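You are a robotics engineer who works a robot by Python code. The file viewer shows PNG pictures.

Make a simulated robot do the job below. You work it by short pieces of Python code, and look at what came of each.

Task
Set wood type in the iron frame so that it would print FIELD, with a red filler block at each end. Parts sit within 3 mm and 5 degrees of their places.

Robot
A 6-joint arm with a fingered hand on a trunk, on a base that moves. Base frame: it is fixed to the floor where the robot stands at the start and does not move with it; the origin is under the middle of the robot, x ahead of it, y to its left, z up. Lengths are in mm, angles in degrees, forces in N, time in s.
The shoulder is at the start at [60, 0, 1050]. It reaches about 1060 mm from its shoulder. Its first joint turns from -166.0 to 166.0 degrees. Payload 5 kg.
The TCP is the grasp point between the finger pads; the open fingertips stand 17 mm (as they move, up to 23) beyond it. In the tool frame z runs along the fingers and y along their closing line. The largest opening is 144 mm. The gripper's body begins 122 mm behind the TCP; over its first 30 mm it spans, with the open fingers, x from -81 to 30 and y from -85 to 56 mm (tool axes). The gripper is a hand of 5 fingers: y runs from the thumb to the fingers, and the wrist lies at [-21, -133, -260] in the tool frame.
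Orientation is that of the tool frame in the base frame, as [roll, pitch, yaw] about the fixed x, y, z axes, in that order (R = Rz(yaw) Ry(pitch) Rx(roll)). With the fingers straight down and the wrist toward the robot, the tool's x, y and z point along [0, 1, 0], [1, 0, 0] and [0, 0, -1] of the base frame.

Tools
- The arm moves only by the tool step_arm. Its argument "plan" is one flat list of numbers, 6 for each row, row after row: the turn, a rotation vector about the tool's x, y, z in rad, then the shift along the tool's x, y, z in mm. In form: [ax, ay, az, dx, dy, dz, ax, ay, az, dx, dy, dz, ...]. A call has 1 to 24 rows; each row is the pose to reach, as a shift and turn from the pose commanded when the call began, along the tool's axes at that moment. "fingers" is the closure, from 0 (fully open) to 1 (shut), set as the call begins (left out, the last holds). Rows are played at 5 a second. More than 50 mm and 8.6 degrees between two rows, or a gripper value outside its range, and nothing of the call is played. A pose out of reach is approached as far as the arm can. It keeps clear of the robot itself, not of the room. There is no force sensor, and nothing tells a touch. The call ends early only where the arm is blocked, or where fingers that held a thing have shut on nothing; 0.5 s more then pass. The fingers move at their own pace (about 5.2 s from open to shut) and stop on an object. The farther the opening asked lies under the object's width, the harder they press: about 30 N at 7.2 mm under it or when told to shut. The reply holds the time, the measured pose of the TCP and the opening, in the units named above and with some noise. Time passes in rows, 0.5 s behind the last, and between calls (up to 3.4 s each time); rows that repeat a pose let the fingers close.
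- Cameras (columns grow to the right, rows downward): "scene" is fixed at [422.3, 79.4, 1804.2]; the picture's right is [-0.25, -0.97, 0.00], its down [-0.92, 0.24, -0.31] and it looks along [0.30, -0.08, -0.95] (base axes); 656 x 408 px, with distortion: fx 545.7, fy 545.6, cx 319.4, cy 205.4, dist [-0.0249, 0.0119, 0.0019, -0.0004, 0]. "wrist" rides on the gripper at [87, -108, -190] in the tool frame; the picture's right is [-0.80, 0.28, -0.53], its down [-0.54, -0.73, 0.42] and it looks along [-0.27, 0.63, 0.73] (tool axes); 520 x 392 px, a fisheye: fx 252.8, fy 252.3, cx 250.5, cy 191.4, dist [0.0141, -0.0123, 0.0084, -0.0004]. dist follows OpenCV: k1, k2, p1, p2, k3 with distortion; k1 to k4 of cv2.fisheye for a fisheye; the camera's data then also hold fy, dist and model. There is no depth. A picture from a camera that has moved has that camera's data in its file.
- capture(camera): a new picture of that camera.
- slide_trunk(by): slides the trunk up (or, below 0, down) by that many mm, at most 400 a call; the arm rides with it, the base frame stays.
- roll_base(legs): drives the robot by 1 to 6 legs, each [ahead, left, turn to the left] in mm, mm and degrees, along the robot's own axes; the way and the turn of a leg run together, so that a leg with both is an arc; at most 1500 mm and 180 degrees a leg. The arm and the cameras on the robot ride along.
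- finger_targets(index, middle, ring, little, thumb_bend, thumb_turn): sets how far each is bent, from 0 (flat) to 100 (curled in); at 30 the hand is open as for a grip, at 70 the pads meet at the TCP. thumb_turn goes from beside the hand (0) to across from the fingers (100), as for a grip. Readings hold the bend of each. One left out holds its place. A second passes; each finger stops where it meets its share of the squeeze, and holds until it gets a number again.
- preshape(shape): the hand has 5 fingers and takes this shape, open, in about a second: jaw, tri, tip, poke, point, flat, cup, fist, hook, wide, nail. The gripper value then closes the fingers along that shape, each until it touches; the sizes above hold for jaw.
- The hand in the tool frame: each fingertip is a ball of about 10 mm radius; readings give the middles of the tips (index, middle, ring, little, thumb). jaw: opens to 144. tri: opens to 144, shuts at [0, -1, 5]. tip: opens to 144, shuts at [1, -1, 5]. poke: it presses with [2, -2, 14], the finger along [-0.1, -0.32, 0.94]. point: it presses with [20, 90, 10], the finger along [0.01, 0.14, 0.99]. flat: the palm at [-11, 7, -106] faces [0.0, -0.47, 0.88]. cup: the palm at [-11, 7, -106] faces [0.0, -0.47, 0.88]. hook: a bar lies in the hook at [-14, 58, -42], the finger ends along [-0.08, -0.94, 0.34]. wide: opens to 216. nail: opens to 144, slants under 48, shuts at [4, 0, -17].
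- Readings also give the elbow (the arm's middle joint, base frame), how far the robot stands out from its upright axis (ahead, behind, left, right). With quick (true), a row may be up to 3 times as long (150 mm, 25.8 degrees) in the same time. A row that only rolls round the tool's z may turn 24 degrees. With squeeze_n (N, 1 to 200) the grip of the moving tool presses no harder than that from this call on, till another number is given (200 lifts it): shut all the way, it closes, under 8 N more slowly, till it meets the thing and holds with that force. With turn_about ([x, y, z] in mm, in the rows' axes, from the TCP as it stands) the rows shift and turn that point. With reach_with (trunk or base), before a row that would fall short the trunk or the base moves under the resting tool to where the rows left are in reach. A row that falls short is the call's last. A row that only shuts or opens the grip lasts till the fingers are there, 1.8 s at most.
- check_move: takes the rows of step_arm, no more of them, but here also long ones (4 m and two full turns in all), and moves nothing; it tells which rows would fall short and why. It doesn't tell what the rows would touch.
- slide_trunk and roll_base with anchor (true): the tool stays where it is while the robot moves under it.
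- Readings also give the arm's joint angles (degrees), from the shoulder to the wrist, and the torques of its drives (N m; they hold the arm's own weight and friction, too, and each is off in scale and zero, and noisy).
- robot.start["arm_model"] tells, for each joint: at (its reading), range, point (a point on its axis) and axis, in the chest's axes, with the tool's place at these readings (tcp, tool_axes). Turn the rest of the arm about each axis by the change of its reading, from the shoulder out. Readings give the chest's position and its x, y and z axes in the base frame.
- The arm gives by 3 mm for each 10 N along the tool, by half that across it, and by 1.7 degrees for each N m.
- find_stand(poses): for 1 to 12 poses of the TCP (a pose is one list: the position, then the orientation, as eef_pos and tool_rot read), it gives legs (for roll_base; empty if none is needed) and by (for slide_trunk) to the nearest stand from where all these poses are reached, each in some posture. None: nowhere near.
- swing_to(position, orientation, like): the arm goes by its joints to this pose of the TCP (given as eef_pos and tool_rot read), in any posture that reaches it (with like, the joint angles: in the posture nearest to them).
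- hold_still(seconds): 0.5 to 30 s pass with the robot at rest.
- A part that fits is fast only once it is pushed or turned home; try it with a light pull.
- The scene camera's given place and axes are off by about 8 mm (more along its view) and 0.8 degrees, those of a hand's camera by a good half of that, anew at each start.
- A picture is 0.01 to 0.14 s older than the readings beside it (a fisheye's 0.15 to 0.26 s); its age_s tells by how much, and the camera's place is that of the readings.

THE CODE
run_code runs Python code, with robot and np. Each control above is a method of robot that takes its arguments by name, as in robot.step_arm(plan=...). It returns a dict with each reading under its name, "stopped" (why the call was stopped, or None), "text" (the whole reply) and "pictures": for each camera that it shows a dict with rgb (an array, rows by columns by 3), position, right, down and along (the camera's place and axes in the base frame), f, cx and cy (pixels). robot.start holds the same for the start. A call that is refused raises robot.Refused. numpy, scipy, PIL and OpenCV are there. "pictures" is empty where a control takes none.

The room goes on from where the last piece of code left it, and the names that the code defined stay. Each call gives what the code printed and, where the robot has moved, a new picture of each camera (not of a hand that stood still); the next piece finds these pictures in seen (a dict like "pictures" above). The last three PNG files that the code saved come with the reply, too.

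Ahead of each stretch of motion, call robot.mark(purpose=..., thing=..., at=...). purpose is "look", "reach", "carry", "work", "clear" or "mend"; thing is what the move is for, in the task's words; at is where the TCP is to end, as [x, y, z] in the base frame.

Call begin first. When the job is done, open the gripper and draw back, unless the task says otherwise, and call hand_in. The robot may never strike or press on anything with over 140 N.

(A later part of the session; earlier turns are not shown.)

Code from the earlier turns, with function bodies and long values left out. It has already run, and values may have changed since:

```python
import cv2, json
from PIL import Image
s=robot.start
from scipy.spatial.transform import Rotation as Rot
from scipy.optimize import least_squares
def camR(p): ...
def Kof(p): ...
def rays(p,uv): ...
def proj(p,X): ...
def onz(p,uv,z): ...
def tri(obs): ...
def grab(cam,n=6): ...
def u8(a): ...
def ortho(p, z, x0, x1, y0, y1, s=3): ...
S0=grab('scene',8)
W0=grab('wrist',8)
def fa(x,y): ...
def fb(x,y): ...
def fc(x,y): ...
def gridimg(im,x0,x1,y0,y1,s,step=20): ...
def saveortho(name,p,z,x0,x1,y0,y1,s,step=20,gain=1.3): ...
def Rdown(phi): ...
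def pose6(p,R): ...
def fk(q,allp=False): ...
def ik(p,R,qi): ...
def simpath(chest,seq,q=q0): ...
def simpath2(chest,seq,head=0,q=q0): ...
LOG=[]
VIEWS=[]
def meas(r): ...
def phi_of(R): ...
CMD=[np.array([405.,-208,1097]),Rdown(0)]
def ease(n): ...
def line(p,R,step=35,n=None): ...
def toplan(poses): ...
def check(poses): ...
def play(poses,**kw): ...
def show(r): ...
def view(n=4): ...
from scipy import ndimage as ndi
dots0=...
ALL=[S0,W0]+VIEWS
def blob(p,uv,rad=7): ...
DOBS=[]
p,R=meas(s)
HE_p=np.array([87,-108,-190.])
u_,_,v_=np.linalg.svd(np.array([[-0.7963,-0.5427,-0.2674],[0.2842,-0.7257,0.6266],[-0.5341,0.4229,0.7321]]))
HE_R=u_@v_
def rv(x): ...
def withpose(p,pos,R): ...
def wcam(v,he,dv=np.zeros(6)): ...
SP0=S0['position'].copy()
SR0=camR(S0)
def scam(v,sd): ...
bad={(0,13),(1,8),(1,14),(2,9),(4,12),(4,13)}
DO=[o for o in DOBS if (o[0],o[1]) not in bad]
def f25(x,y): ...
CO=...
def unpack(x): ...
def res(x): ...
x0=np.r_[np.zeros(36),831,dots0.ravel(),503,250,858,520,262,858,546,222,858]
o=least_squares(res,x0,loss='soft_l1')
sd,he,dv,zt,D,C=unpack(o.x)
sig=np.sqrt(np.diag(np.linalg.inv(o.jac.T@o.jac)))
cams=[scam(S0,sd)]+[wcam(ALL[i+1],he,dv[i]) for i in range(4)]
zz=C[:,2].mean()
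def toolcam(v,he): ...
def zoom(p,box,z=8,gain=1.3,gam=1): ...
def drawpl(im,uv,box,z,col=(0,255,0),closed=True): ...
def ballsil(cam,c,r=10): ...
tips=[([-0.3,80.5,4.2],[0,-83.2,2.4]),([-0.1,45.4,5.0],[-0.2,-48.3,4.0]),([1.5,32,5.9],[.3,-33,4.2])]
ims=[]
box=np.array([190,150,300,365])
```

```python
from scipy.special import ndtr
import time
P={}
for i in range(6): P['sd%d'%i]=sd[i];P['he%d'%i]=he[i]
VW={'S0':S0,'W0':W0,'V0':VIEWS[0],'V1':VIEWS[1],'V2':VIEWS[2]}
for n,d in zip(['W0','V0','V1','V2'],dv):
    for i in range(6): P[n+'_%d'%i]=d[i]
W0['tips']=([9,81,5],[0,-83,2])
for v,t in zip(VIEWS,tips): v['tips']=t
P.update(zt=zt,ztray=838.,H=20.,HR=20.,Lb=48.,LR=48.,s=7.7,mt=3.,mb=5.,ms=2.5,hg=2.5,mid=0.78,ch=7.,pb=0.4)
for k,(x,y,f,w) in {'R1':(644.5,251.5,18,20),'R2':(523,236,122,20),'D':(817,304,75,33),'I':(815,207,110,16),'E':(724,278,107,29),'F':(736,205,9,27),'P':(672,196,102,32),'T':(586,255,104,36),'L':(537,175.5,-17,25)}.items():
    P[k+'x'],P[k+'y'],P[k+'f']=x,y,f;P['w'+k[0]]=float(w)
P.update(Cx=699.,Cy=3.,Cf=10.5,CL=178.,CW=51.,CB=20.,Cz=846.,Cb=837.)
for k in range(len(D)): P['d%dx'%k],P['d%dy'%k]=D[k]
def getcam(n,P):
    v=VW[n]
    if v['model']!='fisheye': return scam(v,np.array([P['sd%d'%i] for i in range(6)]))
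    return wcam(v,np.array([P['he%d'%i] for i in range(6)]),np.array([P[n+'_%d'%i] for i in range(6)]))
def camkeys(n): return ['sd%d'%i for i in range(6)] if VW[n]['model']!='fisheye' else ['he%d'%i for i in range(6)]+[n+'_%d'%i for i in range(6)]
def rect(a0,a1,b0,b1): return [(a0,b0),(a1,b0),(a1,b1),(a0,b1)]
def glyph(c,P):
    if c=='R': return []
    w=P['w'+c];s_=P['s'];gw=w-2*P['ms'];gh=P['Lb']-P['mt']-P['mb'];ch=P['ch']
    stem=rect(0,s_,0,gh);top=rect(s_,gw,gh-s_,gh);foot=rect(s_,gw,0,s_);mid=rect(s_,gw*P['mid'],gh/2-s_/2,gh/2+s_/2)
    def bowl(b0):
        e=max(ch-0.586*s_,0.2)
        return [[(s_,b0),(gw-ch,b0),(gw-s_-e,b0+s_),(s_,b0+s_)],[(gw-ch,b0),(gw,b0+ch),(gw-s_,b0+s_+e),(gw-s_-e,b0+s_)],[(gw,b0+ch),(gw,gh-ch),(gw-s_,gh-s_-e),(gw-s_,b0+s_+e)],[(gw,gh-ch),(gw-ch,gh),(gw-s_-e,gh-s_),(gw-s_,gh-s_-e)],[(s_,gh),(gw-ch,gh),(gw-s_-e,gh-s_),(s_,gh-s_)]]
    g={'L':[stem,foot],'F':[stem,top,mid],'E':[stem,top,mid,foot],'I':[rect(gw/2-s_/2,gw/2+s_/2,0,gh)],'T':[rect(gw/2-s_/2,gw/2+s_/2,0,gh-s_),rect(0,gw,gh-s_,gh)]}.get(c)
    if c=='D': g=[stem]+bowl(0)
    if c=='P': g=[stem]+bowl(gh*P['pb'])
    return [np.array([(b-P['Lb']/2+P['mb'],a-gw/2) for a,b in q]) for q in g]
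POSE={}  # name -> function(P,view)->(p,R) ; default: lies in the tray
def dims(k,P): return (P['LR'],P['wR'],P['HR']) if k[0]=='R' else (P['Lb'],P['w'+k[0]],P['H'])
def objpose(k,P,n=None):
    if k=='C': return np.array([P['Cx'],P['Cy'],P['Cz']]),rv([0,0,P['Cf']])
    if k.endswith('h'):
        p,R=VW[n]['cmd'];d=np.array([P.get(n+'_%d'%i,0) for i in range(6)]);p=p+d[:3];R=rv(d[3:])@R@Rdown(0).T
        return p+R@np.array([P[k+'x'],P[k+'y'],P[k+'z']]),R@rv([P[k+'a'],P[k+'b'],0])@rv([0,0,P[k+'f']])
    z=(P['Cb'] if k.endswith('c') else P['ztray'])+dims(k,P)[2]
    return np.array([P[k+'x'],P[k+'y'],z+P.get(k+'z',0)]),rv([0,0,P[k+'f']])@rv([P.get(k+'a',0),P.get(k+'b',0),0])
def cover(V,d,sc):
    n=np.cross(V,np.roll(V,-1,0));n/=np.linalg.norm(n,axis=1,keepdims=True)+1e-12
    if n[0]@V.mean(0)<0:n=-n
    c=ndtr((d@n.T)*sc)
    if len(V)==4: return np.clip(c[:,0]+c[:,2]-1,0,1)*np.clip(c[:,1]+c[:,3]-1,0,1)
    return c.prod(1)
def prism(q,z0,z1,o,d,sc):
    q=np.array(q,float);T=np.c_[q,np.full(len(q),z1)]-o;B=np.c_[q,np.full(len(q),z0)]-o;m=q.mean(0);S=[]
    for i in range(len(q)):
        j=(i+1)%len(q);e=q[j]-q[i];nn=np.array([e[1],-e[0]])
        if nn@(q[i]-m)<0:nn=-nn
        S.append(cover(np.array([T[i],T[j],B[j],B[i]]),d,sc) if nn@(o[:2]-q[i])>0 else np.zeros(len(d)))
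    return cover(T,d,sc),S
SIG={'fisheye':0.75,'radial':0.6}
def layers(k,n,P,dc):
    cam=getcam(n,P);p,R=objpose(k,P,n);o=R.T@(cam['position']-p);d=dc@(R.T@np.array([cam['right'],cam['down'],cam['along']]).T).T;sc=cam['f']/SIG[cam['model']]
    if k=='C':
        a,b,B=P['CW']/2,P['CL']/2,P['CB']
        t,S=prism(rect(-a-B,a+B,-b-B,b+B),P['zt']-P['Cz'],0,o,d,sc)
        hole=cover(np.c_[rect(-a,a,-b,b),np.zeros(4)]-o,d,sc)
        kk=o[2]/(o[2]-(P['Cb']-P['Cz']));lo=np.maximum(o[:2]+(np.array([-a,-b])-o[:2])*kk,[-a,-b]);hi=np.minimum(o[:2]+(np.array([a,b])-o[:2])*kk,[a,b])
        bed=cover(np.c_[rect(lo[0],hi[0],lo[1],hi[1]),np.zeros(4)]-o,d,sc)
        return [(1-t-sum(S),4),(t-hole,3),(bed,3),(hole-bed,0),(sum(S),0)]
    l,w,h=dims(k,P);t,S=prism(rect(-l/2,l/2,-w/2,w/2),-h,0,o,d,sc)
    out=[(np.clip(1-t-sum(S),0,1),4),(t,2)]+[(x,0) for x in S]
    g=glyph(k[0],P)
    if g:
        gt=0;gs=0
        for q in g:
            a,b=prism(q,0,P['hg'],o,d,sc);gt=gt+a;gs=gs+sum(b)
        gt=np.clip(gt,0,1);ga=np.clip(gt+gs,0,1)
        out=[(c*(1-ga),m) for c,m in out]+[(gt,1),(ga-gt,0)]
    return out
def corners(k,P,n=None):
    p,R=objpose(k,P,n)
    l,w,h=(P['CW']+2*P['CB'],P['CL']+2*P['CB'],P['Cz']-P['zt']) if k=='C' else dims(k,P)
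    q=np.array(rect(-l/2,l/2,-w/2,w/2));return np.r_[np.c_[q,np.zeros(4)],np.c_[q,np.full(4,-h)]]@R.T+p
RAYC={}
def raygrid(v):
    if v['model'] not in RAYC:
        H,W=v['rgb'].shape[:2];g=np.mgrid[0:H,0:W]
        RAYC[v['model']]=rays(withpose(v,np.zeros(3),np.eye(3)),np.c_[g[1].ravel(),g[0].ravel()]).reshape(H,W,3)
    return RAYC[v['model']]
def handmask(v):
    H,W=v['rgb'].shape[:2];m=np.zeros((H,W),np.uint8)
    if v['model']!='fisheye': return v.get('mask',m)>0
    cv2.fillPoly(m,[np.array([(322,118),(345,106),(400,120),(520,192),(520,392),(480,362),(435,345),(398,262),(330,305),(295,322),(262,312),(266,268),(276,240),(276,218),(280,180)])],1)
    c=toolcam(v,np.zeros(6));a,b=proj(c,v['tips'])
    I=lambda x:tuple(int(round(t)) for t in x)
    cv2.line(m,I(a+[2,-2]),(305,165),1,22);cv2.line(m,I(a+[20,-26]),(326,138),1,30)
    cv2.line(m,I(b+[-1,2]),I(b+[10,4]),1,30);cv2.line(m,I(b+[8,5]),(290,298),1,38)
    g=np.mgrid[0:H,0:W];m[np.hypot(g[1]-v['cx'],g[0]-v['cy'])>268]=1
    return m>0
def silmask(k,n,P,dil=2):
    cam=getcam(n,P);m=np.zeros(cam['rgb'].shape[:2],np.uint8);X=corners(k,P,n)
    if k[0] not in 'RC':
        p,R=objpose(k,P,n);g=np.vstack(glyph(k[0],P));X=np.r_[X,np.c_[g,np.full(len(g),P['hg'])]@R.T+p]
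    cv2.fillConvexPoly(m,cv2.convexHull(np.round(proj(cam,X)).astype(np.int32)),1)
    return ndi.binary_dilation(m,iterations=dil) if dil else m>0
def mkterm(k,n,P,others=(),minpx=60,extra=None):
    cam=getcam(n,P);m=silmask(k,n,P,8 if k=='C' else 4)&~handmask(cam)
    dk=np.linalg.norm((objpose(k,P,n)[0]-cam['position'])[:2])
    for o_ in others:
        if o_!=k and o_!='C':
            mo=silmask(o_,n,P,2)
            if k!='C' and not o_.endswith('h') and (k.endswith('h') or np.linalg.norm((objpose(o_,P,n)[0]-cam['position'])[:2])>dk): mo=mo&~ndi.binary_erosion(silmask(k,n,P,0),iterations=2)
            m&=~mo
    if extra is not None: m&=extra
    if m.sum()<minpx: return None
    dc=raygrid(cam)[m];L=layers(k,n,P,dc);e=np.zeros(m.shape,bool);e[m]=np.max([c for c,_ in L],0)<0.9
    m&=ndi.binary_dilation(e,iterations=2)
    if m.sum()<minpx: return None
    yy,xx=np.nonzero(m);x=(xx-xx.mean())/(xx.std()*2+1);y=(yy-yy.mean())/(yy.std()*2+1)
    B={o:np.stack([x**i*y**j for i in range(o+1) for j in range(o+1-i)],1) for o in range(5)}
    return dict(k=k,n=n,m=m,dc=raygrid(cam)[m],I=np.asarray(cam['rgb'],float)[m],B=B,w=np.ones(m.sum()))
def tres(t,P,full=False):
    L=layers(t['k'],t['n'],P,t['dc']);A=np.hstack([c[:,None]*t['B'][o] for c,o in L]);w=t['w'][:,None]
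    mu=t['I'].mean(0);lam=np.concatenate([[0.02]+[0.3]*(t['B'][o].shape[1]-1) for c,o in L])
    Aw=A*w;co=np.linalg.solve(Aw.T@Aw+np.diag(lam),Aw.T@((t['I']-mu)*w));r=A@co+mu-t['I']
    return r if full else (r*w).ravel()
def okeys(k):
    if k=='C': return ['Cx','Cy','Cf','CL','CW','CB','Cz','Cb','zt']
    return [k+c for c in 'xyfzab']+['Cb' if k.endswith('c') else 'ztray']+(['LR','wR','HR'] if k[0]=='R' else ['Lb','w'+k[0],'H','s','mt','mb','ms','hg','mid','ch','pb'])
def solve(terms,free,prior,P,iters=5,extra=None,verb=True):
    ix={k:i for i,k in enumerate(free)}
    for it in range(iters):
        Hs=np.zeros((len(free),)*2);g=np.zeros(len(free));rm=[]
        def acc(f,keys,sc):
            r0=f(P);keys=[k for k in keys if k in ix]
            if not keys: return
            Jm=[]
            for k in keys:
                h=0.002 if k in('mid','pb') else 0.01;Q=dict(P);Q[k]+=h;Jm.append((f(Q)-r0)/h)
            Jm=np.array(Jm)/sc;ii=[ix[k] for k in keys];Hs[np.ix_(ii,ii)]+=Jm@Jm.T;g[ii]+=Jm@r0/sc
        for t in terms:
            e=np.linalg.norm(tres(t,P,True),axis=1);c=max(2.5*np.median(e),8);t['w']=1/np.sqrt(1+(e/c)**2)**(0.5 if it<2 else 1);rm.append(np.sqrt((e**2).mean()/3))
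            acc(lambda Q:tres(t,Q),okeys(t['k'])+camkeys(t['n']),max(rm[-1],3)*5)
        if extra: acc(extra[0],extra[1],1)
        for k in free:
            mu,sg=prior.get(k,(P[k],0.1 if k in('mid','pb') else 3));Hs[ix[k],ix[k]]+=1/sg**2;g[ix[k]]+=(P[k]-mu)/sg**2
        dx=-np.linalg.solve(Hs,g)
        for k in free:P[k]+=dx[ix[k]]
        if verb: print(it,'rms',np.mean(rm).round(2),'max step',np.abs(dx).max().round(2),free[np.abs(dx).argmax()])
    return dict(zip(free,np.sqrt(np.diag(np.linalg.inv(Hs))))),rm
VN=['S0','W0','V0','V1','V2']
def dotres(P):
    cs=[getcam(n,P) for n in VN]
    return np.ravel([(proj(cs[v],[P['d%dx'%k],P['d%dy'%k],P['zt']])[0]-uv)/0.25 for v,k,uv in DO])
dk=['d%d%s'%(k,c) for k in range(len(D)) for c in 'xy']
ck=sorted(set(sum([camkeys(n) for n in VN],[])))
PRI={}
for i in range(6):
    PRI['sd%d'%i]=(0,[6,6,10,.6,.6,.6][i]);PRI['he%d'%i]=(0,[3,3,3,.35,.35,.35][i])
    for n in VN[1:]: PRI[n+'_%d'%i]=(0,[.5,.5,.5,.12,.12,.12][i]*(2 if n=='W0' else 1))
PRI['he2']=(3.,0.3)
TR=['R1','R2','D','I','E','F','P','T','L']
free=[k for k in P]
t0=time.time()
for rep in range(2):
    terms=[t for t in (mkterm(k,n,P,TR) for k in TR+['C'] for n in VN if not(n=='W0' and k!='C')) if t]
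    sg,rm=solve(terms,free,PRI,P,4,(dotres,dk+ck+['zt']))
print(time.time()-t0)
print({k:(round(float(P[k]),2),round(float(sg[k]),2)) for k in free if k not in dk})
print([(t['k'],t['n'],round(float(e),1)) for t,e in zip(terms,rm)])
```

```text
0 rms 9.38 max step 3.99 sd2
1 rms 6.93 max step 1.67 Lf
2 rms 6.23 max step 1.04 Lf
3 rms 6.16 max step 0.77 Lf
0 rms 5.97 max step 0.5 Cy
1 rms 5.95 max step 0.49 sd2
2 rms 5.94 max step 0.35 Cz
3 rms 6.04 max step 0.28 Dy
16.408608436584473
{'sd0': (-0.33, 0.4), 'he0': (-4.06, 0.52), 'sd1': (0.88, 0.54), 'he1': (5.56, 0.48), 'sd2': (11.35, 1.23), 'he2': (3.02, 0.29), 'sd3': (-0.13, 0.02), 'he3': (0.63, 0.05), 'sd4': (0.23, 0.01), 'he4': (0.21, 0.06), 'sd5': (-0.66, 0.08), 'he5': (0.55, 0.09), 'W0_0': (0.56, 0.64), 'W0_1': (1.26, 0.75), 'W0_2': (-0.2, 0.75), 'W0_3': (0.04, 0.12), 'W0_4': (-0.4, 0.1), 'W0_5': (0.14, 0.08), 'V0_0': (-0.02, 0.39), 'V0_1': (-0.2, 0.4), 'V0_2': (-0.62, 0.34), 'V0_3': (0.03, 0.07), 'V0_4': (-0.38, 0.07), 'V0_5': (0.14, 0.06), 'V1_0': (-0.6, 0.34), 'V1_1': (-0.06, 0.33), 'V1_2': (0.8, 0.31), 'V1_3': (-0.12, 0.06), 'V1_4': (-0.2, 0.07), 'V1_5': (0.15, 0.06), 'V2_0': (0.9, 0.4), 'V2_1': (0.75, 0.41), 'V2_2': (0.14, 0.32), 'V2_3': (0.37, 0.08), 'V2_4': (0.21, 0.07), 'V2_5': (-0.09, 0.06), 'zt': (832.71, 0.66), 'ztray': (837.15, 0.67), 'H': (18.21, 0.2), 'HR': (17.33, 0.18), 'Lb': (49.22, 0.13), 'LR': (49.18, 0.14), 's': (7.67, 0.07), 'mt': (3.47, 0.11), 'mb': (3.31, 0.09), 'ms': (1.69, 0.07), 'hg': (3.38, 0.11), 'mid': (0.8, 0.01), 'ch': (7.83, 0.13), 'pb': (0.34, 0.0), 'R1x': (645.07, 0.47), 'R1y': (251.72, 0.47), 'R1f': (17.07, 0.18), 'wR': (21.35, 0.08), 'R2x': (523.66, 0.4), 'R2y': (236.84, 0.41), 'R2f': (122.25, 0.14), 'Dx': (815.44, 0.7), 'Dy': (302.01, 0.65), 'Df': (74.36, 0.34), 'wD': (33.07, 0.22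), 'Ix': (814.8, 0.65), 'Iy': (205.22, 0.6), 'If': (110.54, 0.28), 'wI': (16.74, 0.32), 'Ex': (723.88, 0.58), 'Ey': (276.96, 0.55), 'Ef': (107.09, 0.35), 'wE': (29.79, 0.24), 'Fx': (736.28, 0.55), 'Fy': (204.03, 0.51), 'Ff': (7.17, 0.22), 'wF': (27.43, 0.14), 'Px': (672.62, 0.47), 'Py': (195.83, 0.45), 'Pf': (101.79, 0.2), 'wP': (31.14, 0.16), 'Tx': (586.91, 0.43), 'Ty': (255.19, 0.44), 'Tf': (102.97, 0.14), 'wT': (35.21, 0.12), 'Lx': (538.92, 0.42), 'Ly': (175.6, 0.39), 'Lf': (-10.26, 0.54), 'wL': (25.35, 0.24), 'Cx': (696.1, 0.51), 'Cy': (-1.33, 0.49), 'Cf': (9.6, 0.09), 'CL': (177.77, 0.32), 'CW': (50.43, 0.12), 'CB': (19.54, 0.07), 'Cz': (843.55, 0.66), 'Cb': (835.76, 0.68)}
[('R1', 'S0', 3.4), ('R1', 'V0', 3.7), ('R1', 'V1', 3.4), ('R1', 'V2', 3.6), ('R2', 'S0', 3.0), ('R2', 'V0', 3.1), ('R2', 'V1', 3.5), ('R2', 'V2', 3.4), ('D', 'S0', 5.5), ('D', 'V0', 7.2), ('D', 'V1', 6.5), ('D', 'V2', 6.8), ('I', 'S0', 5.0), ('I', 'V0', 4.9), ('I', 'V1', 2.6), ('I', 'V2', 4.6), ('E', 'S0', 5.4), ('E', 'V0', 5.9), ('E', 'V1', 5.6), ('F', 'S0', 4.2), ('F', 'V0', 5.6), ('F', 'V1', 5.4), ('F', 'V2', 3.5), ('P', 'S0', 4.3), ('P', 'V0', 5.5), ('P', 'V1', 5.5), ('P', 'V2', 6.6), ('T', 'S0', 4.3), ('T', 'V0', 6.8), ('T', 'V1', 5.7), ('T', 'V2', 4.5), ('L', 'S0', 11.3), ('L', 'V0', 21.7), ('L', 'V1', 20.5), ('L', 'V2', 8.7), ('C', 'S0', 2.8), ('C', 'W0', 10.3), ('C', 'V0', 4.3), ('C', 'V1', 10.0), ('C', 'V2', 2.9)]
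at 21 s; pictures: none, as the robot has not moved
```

```python
def objpose(k,P,n=None):
    if k=='C': return np.array([P['Cx'],P['Cy'],P['Cz']]),rv([0,0,P['Cf']])
    if k.endswith('h'):
        p,R=VW[n]['cmd'];d=np.array([P.get(n+'_%d'%i,0) for i in range(6)]);p=p+d[:3];R=rv(d[3:])@R@Rdown(0).T
        return p+R@np.array([P[k+'x'],P[k+'y'],P[k+'z']]),R@rv([P[k+'p'],P[k+'q'],0])@rv([0,0,P[k+'f']])
    z=(P['Cb'] if k.endswith('c') else P['ztray'])+dims(k,P)[2]
    return np.array([P[k+'x'],P[k+'y'],z+P.get(k+'z',0)]),rv([0,0,P[k+'f']])@rv([P.get(k+'p',0),P.get(k+'q',0),0])
def okeys(k):
    if k=='C': return ['Cx','Cy','Cf','CL','CW','CB','Cz','Cb','zt']
    return [k+c for c in 'xyfzpq']+['Cb' if k.endswith('c') else 'ztray']+(['LR','wR','HR'] if k[0]=='R' else ['Lb','w'+k[0],'H','s','mt','mb','ms','hg','mid','ch','pb'])
P.update(Lx=537.,Ly=175.5,Lf=-17.)
for rep in range(3):
    terms=[t for t in (mkterm(k,n,P,TR) for k in TR+['C'] for n in VN if not(n=='W0' and k!='C')) if t]
    sg,rm=solve(terms,free,PRI,P,5,(dotres,dk+ck+['zt']),verb=False)
print({k:(round(float(P[k]),2)) for k in free if k not in dk})
print([(t['k'],t['n'],round(float(e),1)) for t,e in zip(terms,rm)]);print((dotres(P)*.25).round(1))
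def overlay(n,ks,box=None,z=6,gain=1.4,gam=0.8,name=None):
    cam=getcam(n,P)
    if box is None:
        uv=np.vstack([proj(cam,corners(k,P,n)) for k in ks]);H,W=cam['rgb'].shape[:2]
        box=np.r_[np.maximum(uv.min(0)-12,0),np.minimum(uv.max(0)+12,[W,H])].astype(int)
    box=np.array(box);im=zoom(cam,box,z,gain,gam)
    for k in ks:
        X=corners(k,P,n);p,R=objpose(k,P,n)
        def seg(a,b,col): drawpl(im,proj(cam,np.linspace(a,b,10)),box,z,col,False)
        def ring(Q,col):
            for i in range(4): seg(Q[i],Q[(i+1)%4],col)
        ring(X[:4],(0,255,0))
        for i in range(4):
            j=(i+1)%4;mid=(X[i]+X[j])/2
            if (mid-p)@(cam['position']-mid)>0:
                seg(X[4+i],X[4+j],(0,255,255));seg(X[i],X[4+i],(0,255,255));seg(X[j],X[4+j],(0,255,255))
        if k=='C':
            q=np.c_[rect(-P['CW']/2,P['CW']/2,-P['CL']/2,P['CL']/2),np.zeros(4)]@R.T+p;ring(q,(0,255,0));ring(q-[0,0,P['Cz']-P['Cb']],(255,255,0))
    if name: Image.fromarray(im).save(name)
    return im
overlay('V0',['C'],z=8,name='a.png');overlay('V1',['C'],z=6,name='b.png');overlay('V2',['R1','R2','T','L','P','F'],z=5,name='c.png');
```

```text
{'sd0': -2.47, 'he0': -3.74, 'sd1': 2.87, 'he1': 5.48, 'sd2': 9.95, 'he2': 3.0, 'sd3': -0.25, 'he3': 0.58, 'sd4': 0.1, 'he4': 0.16, 'sd5': -0.6, 'he5': 0.47, 'W0_0': 0.66, 'W0_1': 1.3, 'W0_2': -0.17, 'W0_3': 0.05, 'W0_4': -0.39, 'W0_5': 0.11, 'V0_0': 0.04, 'V0_1': -0.27, 'V0_2': -0.66, 'V0_3': 0.06, 'V0_4': -0.37, 'V0_5': 0.13, 'V1_0': -0.6, 'V1_1': -0.09, 'V1_2': 0.79, 'V1_3': -0.16, 'V1_4': -0.19, 'V1_5': 0.13, 'V2_0': 0.75, 'V2_1': 0.67, 'V2_2': 0.21, 'V2_3': 0.35, 'V2_4': 0.2, 'V2_5': -0.08, 'zt': 833.22, 'ztray': 837.91, 'H': 18.19, 'HR': 17.19, 'Lb': 49.08, 'LR': 49.11, 's': 7.76, 'mt': 3.27, 'mb': 3.51, 'ms': 1.72, 'hg':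 3.29, 'mid': 0.8, 'ch': 7.77, 'pb': 0.34, 'R1x': 644.56, 'R1y': 251.56, 'R1f': 17.16, 'wR': 21.34, 'R2x': 523.4, 'R2y': 236.48, 'R2f': 122.34, 'Dx': 814.63, 'Dy': 301.85, 'Df': 74.4, 'wD': 33.23, 'Ix': 814.19, 'Iy': 205.28, 'If': 110.63, 'wI': 16.82, 'Ex': 723.29, 'Ey': 276.68, 'Ef': 107.23, 'wE': 29.88, 'Fx': 735.57, 'Fy': 204.02, 'Ff': 7.23, 'wF': 27.46, 'Px': 672.16, 'Py': 195.71, 'Pf': 101.83, 'wP': 31.2, 'Tx': 586.5, 'Ty': 254.82, 'Tf': 103.05, 'wT': 35.18, 'Lx': 537.6, 'Ly': 175.69, 'Lf': -16.99, 'wL': 25.22, 'Cx': 695.96, 'Cy': -1.11, 'Cf': 9.69, 'CL': 177.63, 'CW': 50.4, 'CB': 19.51, 'Cz': 844.2, 'Cb': 836.41}
[('R1', 'S0', 3.4), ('R1', 'V0', 3.7), ('R1', 'V1', 3.5), ('R1', 'V2', 3.6), ('R2', 'S0', 3.0), ('R2', 'V0', 3.4), ('R2', 'V1', 3.6), ('R2', 'V2', 3.5), ('D', 'S0', 5.6), ('D', 'V0', 7.5), ('D', 'V1', 6.6), ('D', 'V2', 6.7), ('I', 'S0', 5.1), ('I', 'V0', 5.0), ('I', 'V1', 2.7), ('I', 'V2', 4.6), ('E', 'S0', 5.4), ('E', 'V0', 5.9), ('E', 'V1', 5.5), ('F', 'S0', 4.1), ('F', 'V0', 5.7), ('F', 'V1', 5.4), ('F', 'V2', 3.5), ('P', 'S0', 4.3), ('P', 'V0', 5.6), ('P', 'V1', 5.4), ('P', 'V2', 6.9), ('T', 'S0', 4.4), ('T', 'V0', 6.8), ('T', 'V1', 5.8), ('T', 'V2', 4.9), ('L', 'S0', 5.1), ('L', 'V0', 6.0), ('L', 'V1', 6.0), ('L', 'V2', 6.5), ('C', 'S0', 2.8), ('C', 'W0', 10.4), ('C', 'V0', 4.5), ('C', 'V1', 10.1), ('C', 'V2', 2.8)]
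[ 0.1  0.1  0.1 -0.   0.1  0.1  0.2  0.4  0.2  0.2 -0.1  0.2  0.3  0.1
  0.1  0.1  0.2  0.2  0.2  0.2  0.3  0.1  0.1 -0.2 -0.   0.   0.   0.
  0.  -0.   0.  -0.1 -0.  -0.1 -0.1 -0.1  0.3 -0.2  0.1  0.   0.1 -0.1
  0.1 -0.2 -0.1 -0.2 -0.1 -0.1  0.2 -0.2  0.  -0.1 -0.  -0.2  0.2 -0.
  0.1 -0.2 -0.1 -0.4 -0.  -0.2  0.  -0.1  0.2 -0.4 -0.2 -0.  -0.1  0.
  0.4 -0.2  0.   0.   0.3 -0.2  0.1 -0.2  0.1  0.1 -0.2 -0.2  0.1 -0.1
 -0.  -0.1 -0.4 -0.1]
at 21 s; pictures: a.png, b.png, c.png
```

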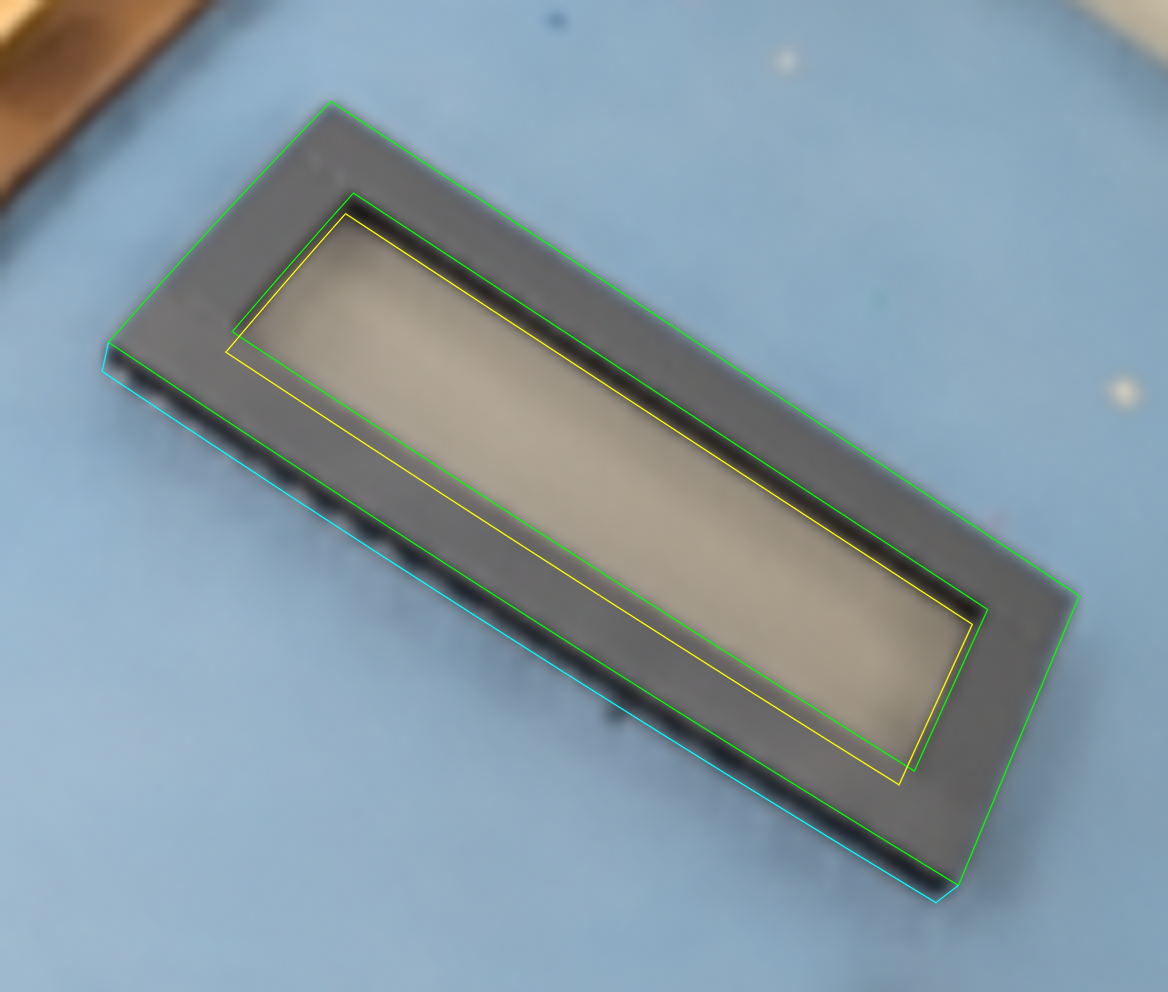

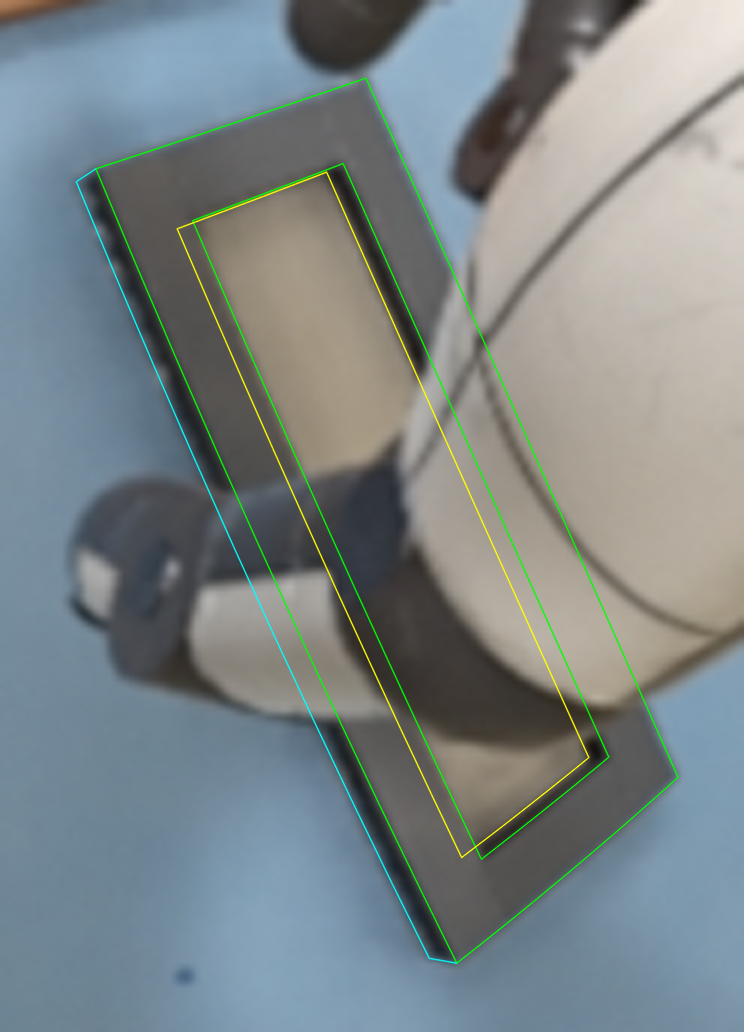

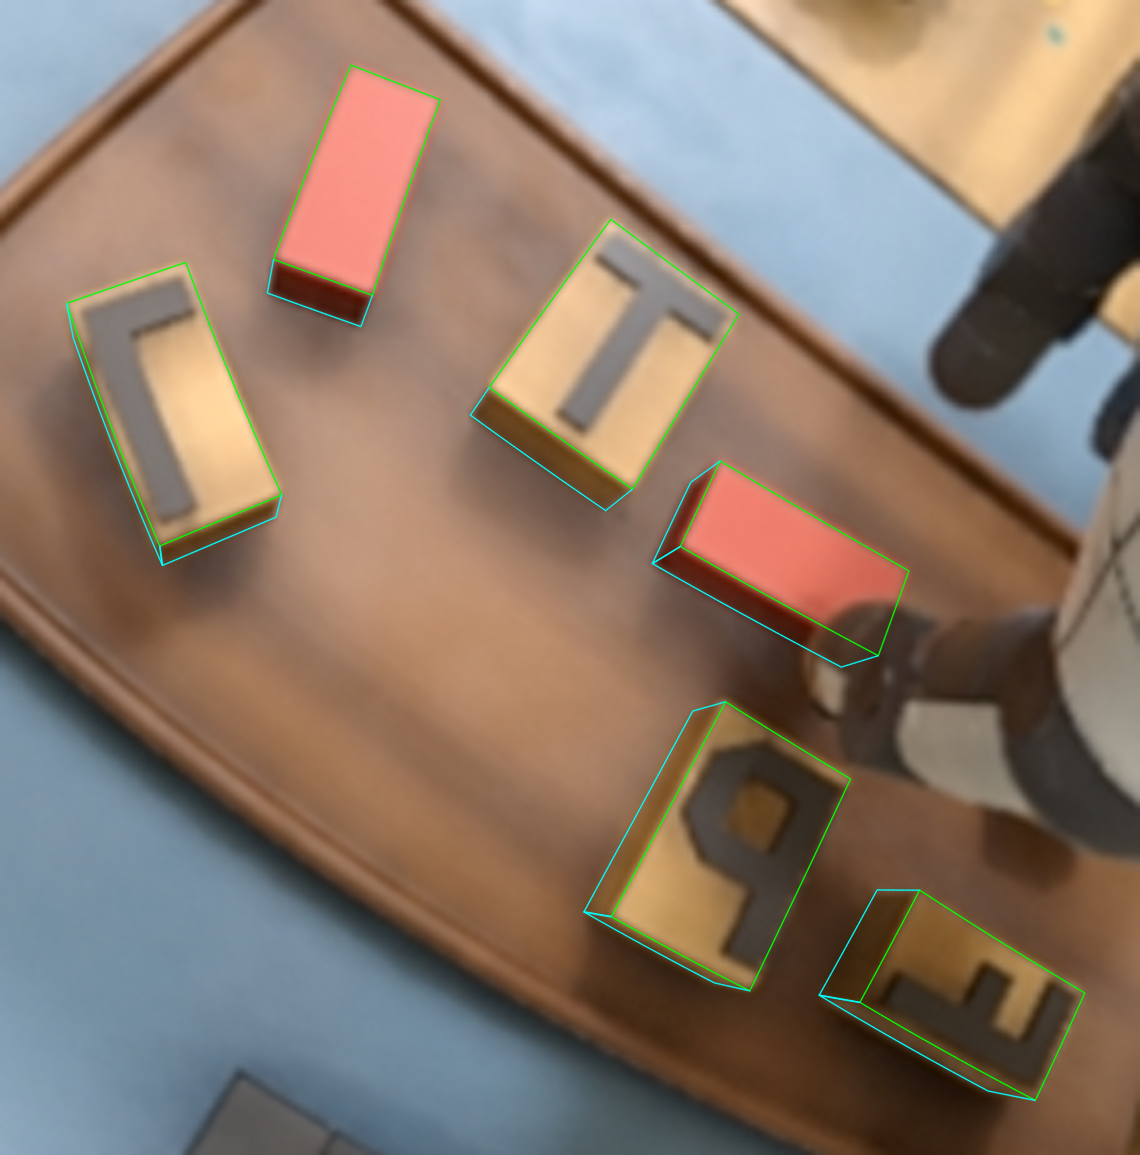

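```python
GAM={'fisheye':1.,'radial':1.}
def tres(t,P,full=False):
    g=GAM[VW[t['n']]['model']];I=128*(np.maximum(t['I'],3)/128)**g
    L=layers(t['k'],t['n'],P,t['dc']);A=np.hstack([c[:,None]*t['B'][o] for c,o in L])
    dI=g*(np.maximum(t['I'],25)/128)**(g-1);w=t['w'][:,None];w2=w/dI.mean(1,keepdims=True)
    mu=I.mean(0);lam=np.concatenate([[0.02]+[0.3]*(t['B'][o].shape[1]-1) for c,o in L])/dI.mean()**2
    Aw=A*w2;co=np.linalg.solve(Aw.T@Aw+np.diag(lam),Aw.T@((I-mu)*w2));r=(A@co+mu-I)/dI.mean(1,keepdims=True)
    return r if full else (r*w).ravel()
P_bak=dict(P)
for n,mod in(('V2','fisheye'),('V1','fisheye'),('S0','radial')):
  for g in(1,2.2):
    for sgm in(0.55,0.7,0.85):
        GAM[mod]=g;SIG[mod]=sgm;Q=dict(P)
        tt=[mkterm(k,n,Q,TR) for k in('R2','T')]
        _,e=solve(tt,['R2x','R2y','R2f','Tx','Ty','Tf','wR','LR','HR','wT','Lb','H','s','mt','mb','ms'],{},Q,5,verb=False)
        print(n,g,sgm,np.round(e,2),{k:round(float(Q[k]),2) for k in('wR','LR','HR','wT','Lb','H','s')})
```

```text
V2 1 0.55 [3.79 4.91] {'wR': 20.64, 'LR': 48.79, 'HR': 17.85, 'wT': 34.8, 'Lb': 49.85, 'H': 19.29, 's': 7.4}
V2 1 0.7 [3.05 4.22] {'wR': 20.64, 'LR': 48.8, 'HR': 17.87, 'wT': 34.76, 'Lb': 49.75, 'H': 19.38, 's': 7.51}
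V2 1 0.85 [2.79 4.25] {'wR': 20.67, 'LR': 48.82, 'HR': 17.85, 'wT': 34.73, 'Lb': 49.63, 'H': 19.58, 's': 7.61}
V2 2.2 0.55 [4.83 5.65] {'wR': 20.51, 'LR': 48.2, 'HR': 19.14, 'wT': 34.46, 'Lb': 49.26, 'H': 20.8, 's': 7.62}
V2 2.2 0.7 [3.74 4.82] {'wR': 20.41, 'LR': 48.01, 'HR': 19.51, 'wT': 34.29, 'Lb': 48.9, 'H': 21.26, 's': 7.76}
V2 2.2 0.85 [3.33 4.71] {'wR': 20.32, 'LR': 47.83, 'HR': 19.83, 'wT': 34.15, 'Lb': 48.54, 'H': 21.77, 's': 7.92}
V1 1 0.55 [4.61 5.89] {'wR': 21.67, 'LR': 49.0, 'HR': 16.88, 'wT': 35.58, 'Lb': 48.98, 'H': 18.64, 's': 7.19}
V1 1 0.7 [3.78 5.44] {'wR': 21.74, 'LR': 49.1, 'HR': 16.83, 'wT': 35.69, 'Lb': 49.05, 'H': 18.61, 's': 7.0}
V1 1 0.85 [3.4  5.54] {'wR': 21.82, 'LR': 49.18, 'HR': 16.75, 'wT': 35.75, 'Lb': 48.83, 'H': 18.54, 's': 6.94}
V1 2.2 0.55 [5.79 6.71] {'wR': 21.21, 'LR': 48.78, 'HR': 18.17, 'wT': 35.03, 'Lb': 48.03, 'H': 19.87, 's': 7.97}
V1 2.2 0.7 [4.28 6.44] {'wR': 21.09, 'LR': 48.62, 'HR': 18.5, 'wT': 34.93, 'Lb': 47.9, 'H': 20.07, 's': 8.12}
V1 2.2 0.85 [3.47 6.84] {'wR': 20.97, 'LR': 48.49, 'HR': 18.78, 'wT': 34.79, 'Lb': 47.51, 'H': 20.16, 's': 8.29}
S0 1 0.55 [2.89 3.83] {'wR': 21.4, 'LR': 49.22, 'HR': 15.7, 'wT': 35.39, 'Lb': 49.59, 'H': 16.21, 's': 8.11}
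S0 1 0.7 [3.09 4.2 ] {'wR': 21.85, 'LR': 49.7, 'HR': 11.43, 'wT': 35.85, 'Lb': 50.04, 'H': 11.27, 's': 8.47}
S0 1 0.85 [3.83 4.98] {'wR': 22.17, 'LR': 49.93, 'HR': 8.96, 'wT': 36.17, 'Lb': 50.38, 'H': 8.67, 's': 8.75}
S0 2.2 0.55 [3.14 4.15] {'wR': 20.7, 'LR': 48.48, 'HR': 20.25, 'wT': 34.87, 'Lb': 49.04, 'H': 17.69, 's': 8.63}
S0 2.2 0.7 [3.19 4.55] {'wR': 20.75, 'LR': 48.62, 'HR': 18.24, 'wT': 35.14, 'Lb': 49.26, 'H': 12.77, 's': 9.12}
S0 2.2 0.85 [3.96 5.48] {'wR': 20.93, 'LR': 48.84, 'HR': 14.97, 'wT': 35.28, 'Lb': 49.39, 'H': 10.69, 's': 9.6}
at 21 s; pictures: none, as the robot has not moved
```

```python
GAM.update(fisheye=2.2,radial=2.2);SIG.update(fisheye=0.82,radial=0.6)
for rep in range(3):
    terms=[t for t in (mkterm(k,n,P,TR) for k in TR+['C'] for n in VN if not(n=='W0')) if t]
    sg,rm=solve(terms,free,PRI,P,5,(dotres,dk+ck+['zt']),verb=False)
print({k:(round(float(P[k]),2)) for k in free if k not in dk})
print([(t['k'],t['n'],round(float(e),1)) for t,e in zip(terms,rm)]);print((dotres(P)*.25).std())
print('sum',2*P['wR']+sum(P['w'+c] for c in 'FIELD'))
def HE(): return np.array([P['he%d'%i] for i in range(6)])
ims=[];box=np.array([190,150,300,365])
for v,(a,b) in zip(VIEWS,tips):
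    im=zoom(v,box,5,1.5,0.7)
    for h,col in((HE(),(0,255,0)),(HE()+[0,0,3,0,0,0],(255,0,0))):
        c=toolcam(v,h)
        for t in(a,b): drawpl(im,ballsil(c,t),box,5,col)
    ims.append(im)
Image.fromarray(np.hstack(ims)).save('a.png')
```

```text
{'sd0': -3.23, 'he0': -3.47, 'sd1': 3.99, 'he1': 4.57, 'sd2': 10.29, 'he2': 3.01, 'sd3': -0.34, 'he3': 0.43, 'sd4': 0.06, 'he4': 0.09, 'sd5': -0.64, 'he5': 0.48, 'W0_0': 0.51, 'W0_1': 0.98, 'W0_2': -0.0, 'W0_3': 0.09, 'W0_4': -0.28, 'W0_5': 0.08, 'V0_0': 0.01, 'V0_1': -0.27, 'V0_2': -0.68, 'V0_3': -0.0, 'V0_4': -0.28, 'V0_5': 0.1, 'V1_0': -0.45, 'V1_1': -0.04, 'V1_2': 0.57, 'V1_3': -0.29, 'V1_4': -0.04, 'V1_5': 0.13, 'V2_0': 0.54, 'V2_1': 0.54, 'V2_2': 0.27, 'V2_3': 0.26, 'V2_4': 0.22, 'V2_5': -0.09, 'zt': 833.13, 'ztray': 836.42, 'H': 19.84, 'HR': 19.06, 'Lb': 48.47, 'LR': 48.64, 's': 8.25, 'mt': 2.76, 'mb': 2.91, 'ms': 1.15, 'hg': 3.89, 'mid': 0.8, 'ch': 7.88, 'pb': 0.33, 'R1x': 644.45, 'R1y': 251.21, 'R1f': 17.09, 'wR': 20.88, 'R2x': 523.25, 'R2y': 236.16, 'R2f': 122.37, 'Dx': 814.48, 'Dy': 301.35, 'Df': 74.3, 'wD': 32.56, 'Ix': 813.88, 'Iy': 204.8, 'If': 110.38, 'wI': 15.76, 'Ex': 723.11, 'Ey': 276.16, 'Ef': 107.43, 'wE': 29.22, 'Fx': 735.43, 'Fy': 203.58, 'Ff': 7.28, 'wF': 26.85, 'Px': 672.1, 'Py': 195.31, 'Pf': 101.74, 'wP': 30.63, 'Tx': 586.36, 'Ty': 254.45, 'Tf': 102.97, 'wT': 34.74, 'Lx': 537.45, 'Ly': 175.28, 'Lf': -17.07, 'wL': 24.68, 'Cx': 695.76, 'Cy': -1.67, 'Cf': 9.69, 'CL': 177.51, 'CW': 50.22, 'CB': 19.74, 'Cz': 845.11, 'Cb': 835.65}
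[('R1', 'S0', 3.6), ('R1', 'V0', 3.7), ('R1', 'V1', 3.6), ('R1', 'V2', 4.3), ('R2', 'S0', 3.0), ('R2', 'V0', 3.9), ('R2', 'V1', 3.6), ('R2', 'V2', 3.4), ('D', 'S0', 6.3), ('D', 'V0', 9.6), ('D', 'V1', 8.1), ('D', 'V2', 7.4), ('I', 'S0', 4.9), ('I', 'V0', 6.4), ('I', 'V1', 3.3), ('I', 'V2', 5.2), ('E', 'S0', 6.4), ('E', 'V0', 8.7), ('E', 'V1', 7.3), ('F', 'S0', 4.6), ('F', 'V0', 7.5), ('F', 'V1', 6.4), ('F', 'V2', 4.3), ('P', 'S0', 5.2), ('P', 'V0', 7.6), ('P', 'V1', 7.1), ('P', 'V2', 6.8), ('T', 'S0', 5.0), ('T', 'V0', 8.9), ('T', 'V1', 7.1), ('T', 'V2', 5.2), ('L', 'S0', 5.8), ('L', 'V0', 6.8), ('L', 'V1', 6.5), ('L', 'V2', 7.8), ('C', 'S0', 3.0), ('C', 'V0', 3.8), ('C', 'V1', 11.0), ('C', 'V2', 3.0)]
0.14295580646077766
sum 170.83371471790193
at 21 s; pictures: a.png
```

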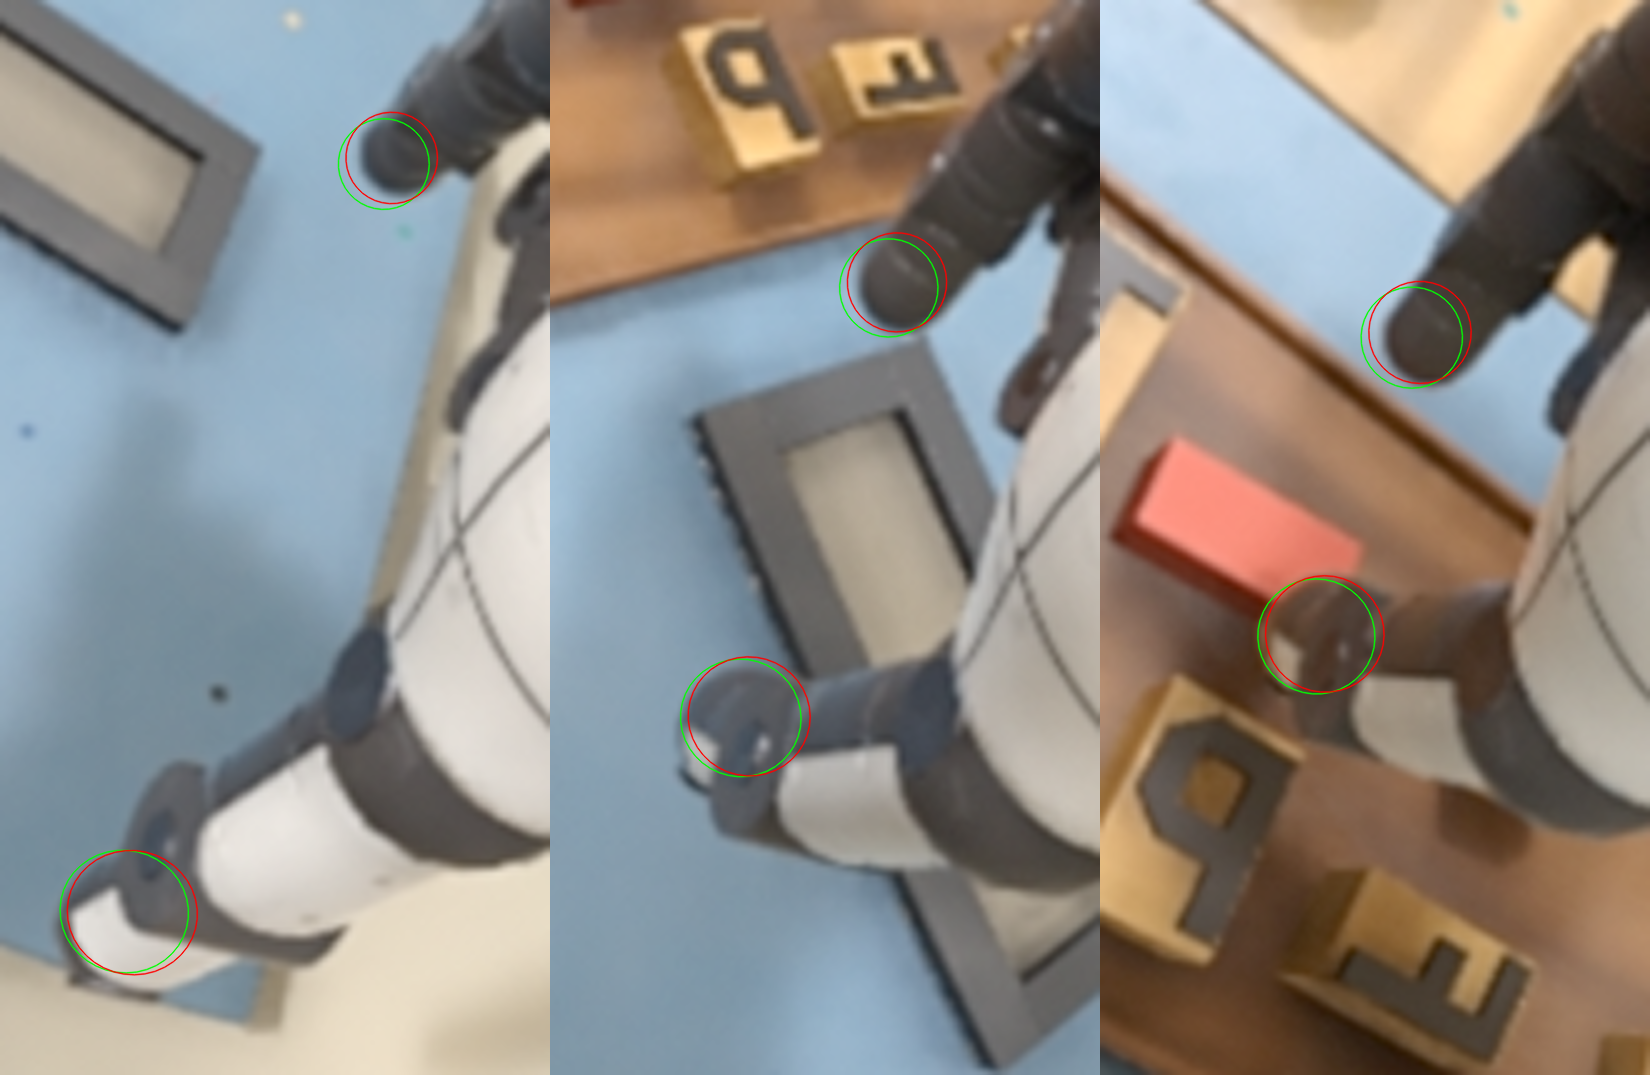

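```python
def shiftz(dz):
    P['he2']-=dz;P['sd2']+=dz
    for k in('zt','ztray','Cz','Cb'):P[k]+=dz
    PRI['he2']=(P['he2'],0.3)
shiftz(-1.5)
def view(n=4):
    r=LOG[-1][0];v=grab('wrist',n);v['cmd']=(CMD[0].copy(),CMD[1].copy());v['meas']=meas(r);v['tips']=(r['fingertips'][0],r['fingertips'][4])
    name='V%d'%len(VIEWS);VIEWS.append(v);VW[name]=v
    for i in range(6): P[name+'_%d'%i]=0.;PRI[name+'_%d'%i]=(0,[.5,.5,.5,.15,.15,.15][i])
    return name
def vk(n): return [n+'_%d'%i for i in range(6)]
Rg=Rdown(P['R1f']+90);c=np.array([P['R1x'],P['R1y'],0])-Rg[:,0]*0.8
robot.mark(purpose='reach',thing='red filler block',at=[c[0],c[1],854.5])
r=play(line(c+Rg[:,1]*3+[0,0,876],Rg,n=3),fingers=0.78,squeeze_n=10);show(r);n=view()
tt=[t for t in (mkterm(k,n,P,TR) for k in TR) if t];solve(tt,vk(n),PRI,P,4,verb=False);print([round(P[k],2) for k in vk(n)])
def tipov(n,ks,box=(170,170,320,330),z=7,name='a.png'):
    box=np.array(box);im=overlay(n,ks,box,z);c=toolcam(VW[n],HE())
    for t in VW[n]['tips']: drawpl(im,ballsil(c,t),box,z,(255,0,255))
    Image.fromarray(im).save(name)
tipov(n,['R1','P','T'])
```

```text
t 21.9 pos [644.2, 252.6, 875.9] rot [-179.9, -0.2, -162.7] meas-cmd [-0.1 -1.7 -0.1] [-0.15  0.16  0.21] open 31.4 
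 tips [-0.5, 24.5, 4.7] [0.3, -23.7, 4.2] bend [62.0, 94.0, 96.0, 97.0, 62.0, 100.0] 
 q [-10.0, 19.3, 0.0, 99.7, 14.5, 84.7, -137.9] tau [1.26, -26.87, -0.74, -9.15, 1.61, 1.81, 0.07] chest [121.7, 38.9, 979.9]
[np.float64(-0.04), np.float64(-1.09), np.float64(2.25), np.float64(0.11), np.float64(0.37), np.float64(0.26)]
at 22 s; pictures: scene, wrist, a.png
```

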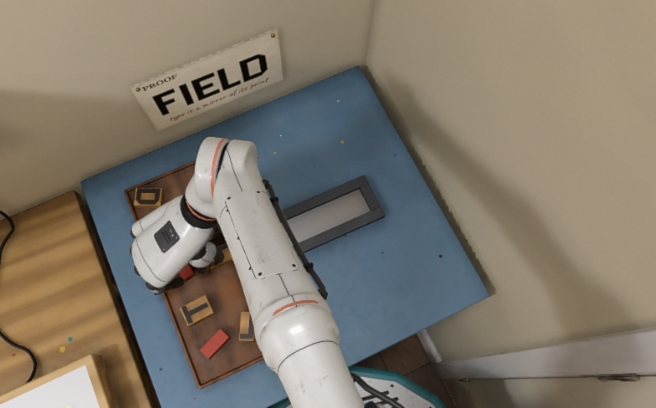

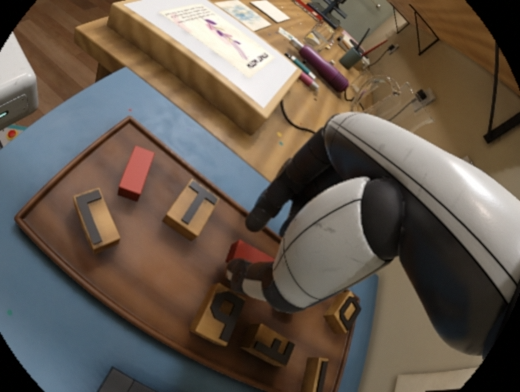

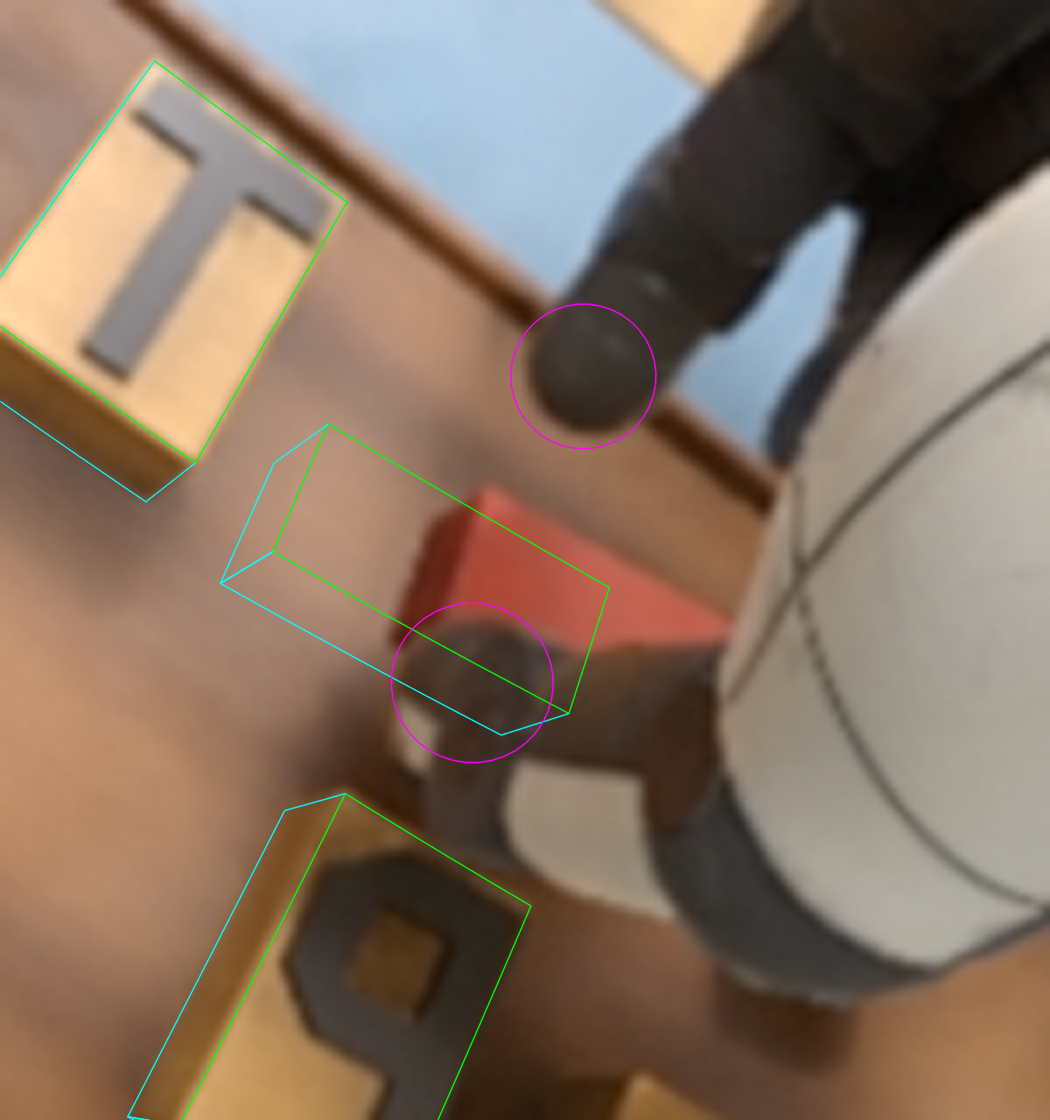

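```python
n=view()
P['R1x']+=24;P['R1y']+=10
for rep in range(3):
    tt=[t for t in (mkterm(k,n,P,TR) for k in TR) if t];sg_,e=solve(tt,vk(n)+['R1x','R1y','R1f'],PRI,P,5,verb=False)
print([round(float(P[k]),2) for k in vk(n)+['R1x','R1y','R1f']],[(t['k'],round(float(x),1)) for t,x in zip(tt,e)])
tipov(n,TR,box=(60,130,380,392),z=4)
VW['S2']=grab('scene',2);overlay('S2',TR,box=(110,140,310,400),z=5,name='b.png')
print(np.abs(VIEWS[-1]['rgb']-VIEWS[-2]['rgb'])[230:270,220:280].mean())
```

```text
[-0.03, -1.15, 2.37, 0.12, 0.4, 0.28, 667.49, 263.17, 19.24] [('R1', 4.5), ('R2', 3.7), ('D', 8.0), ('I', 5.6), ('F', 3.6), ('P', 6.2), ('T', 6.0), ('L', 7.6)]
1.2214236
at 22 s; pictures: a.png, b.png
```

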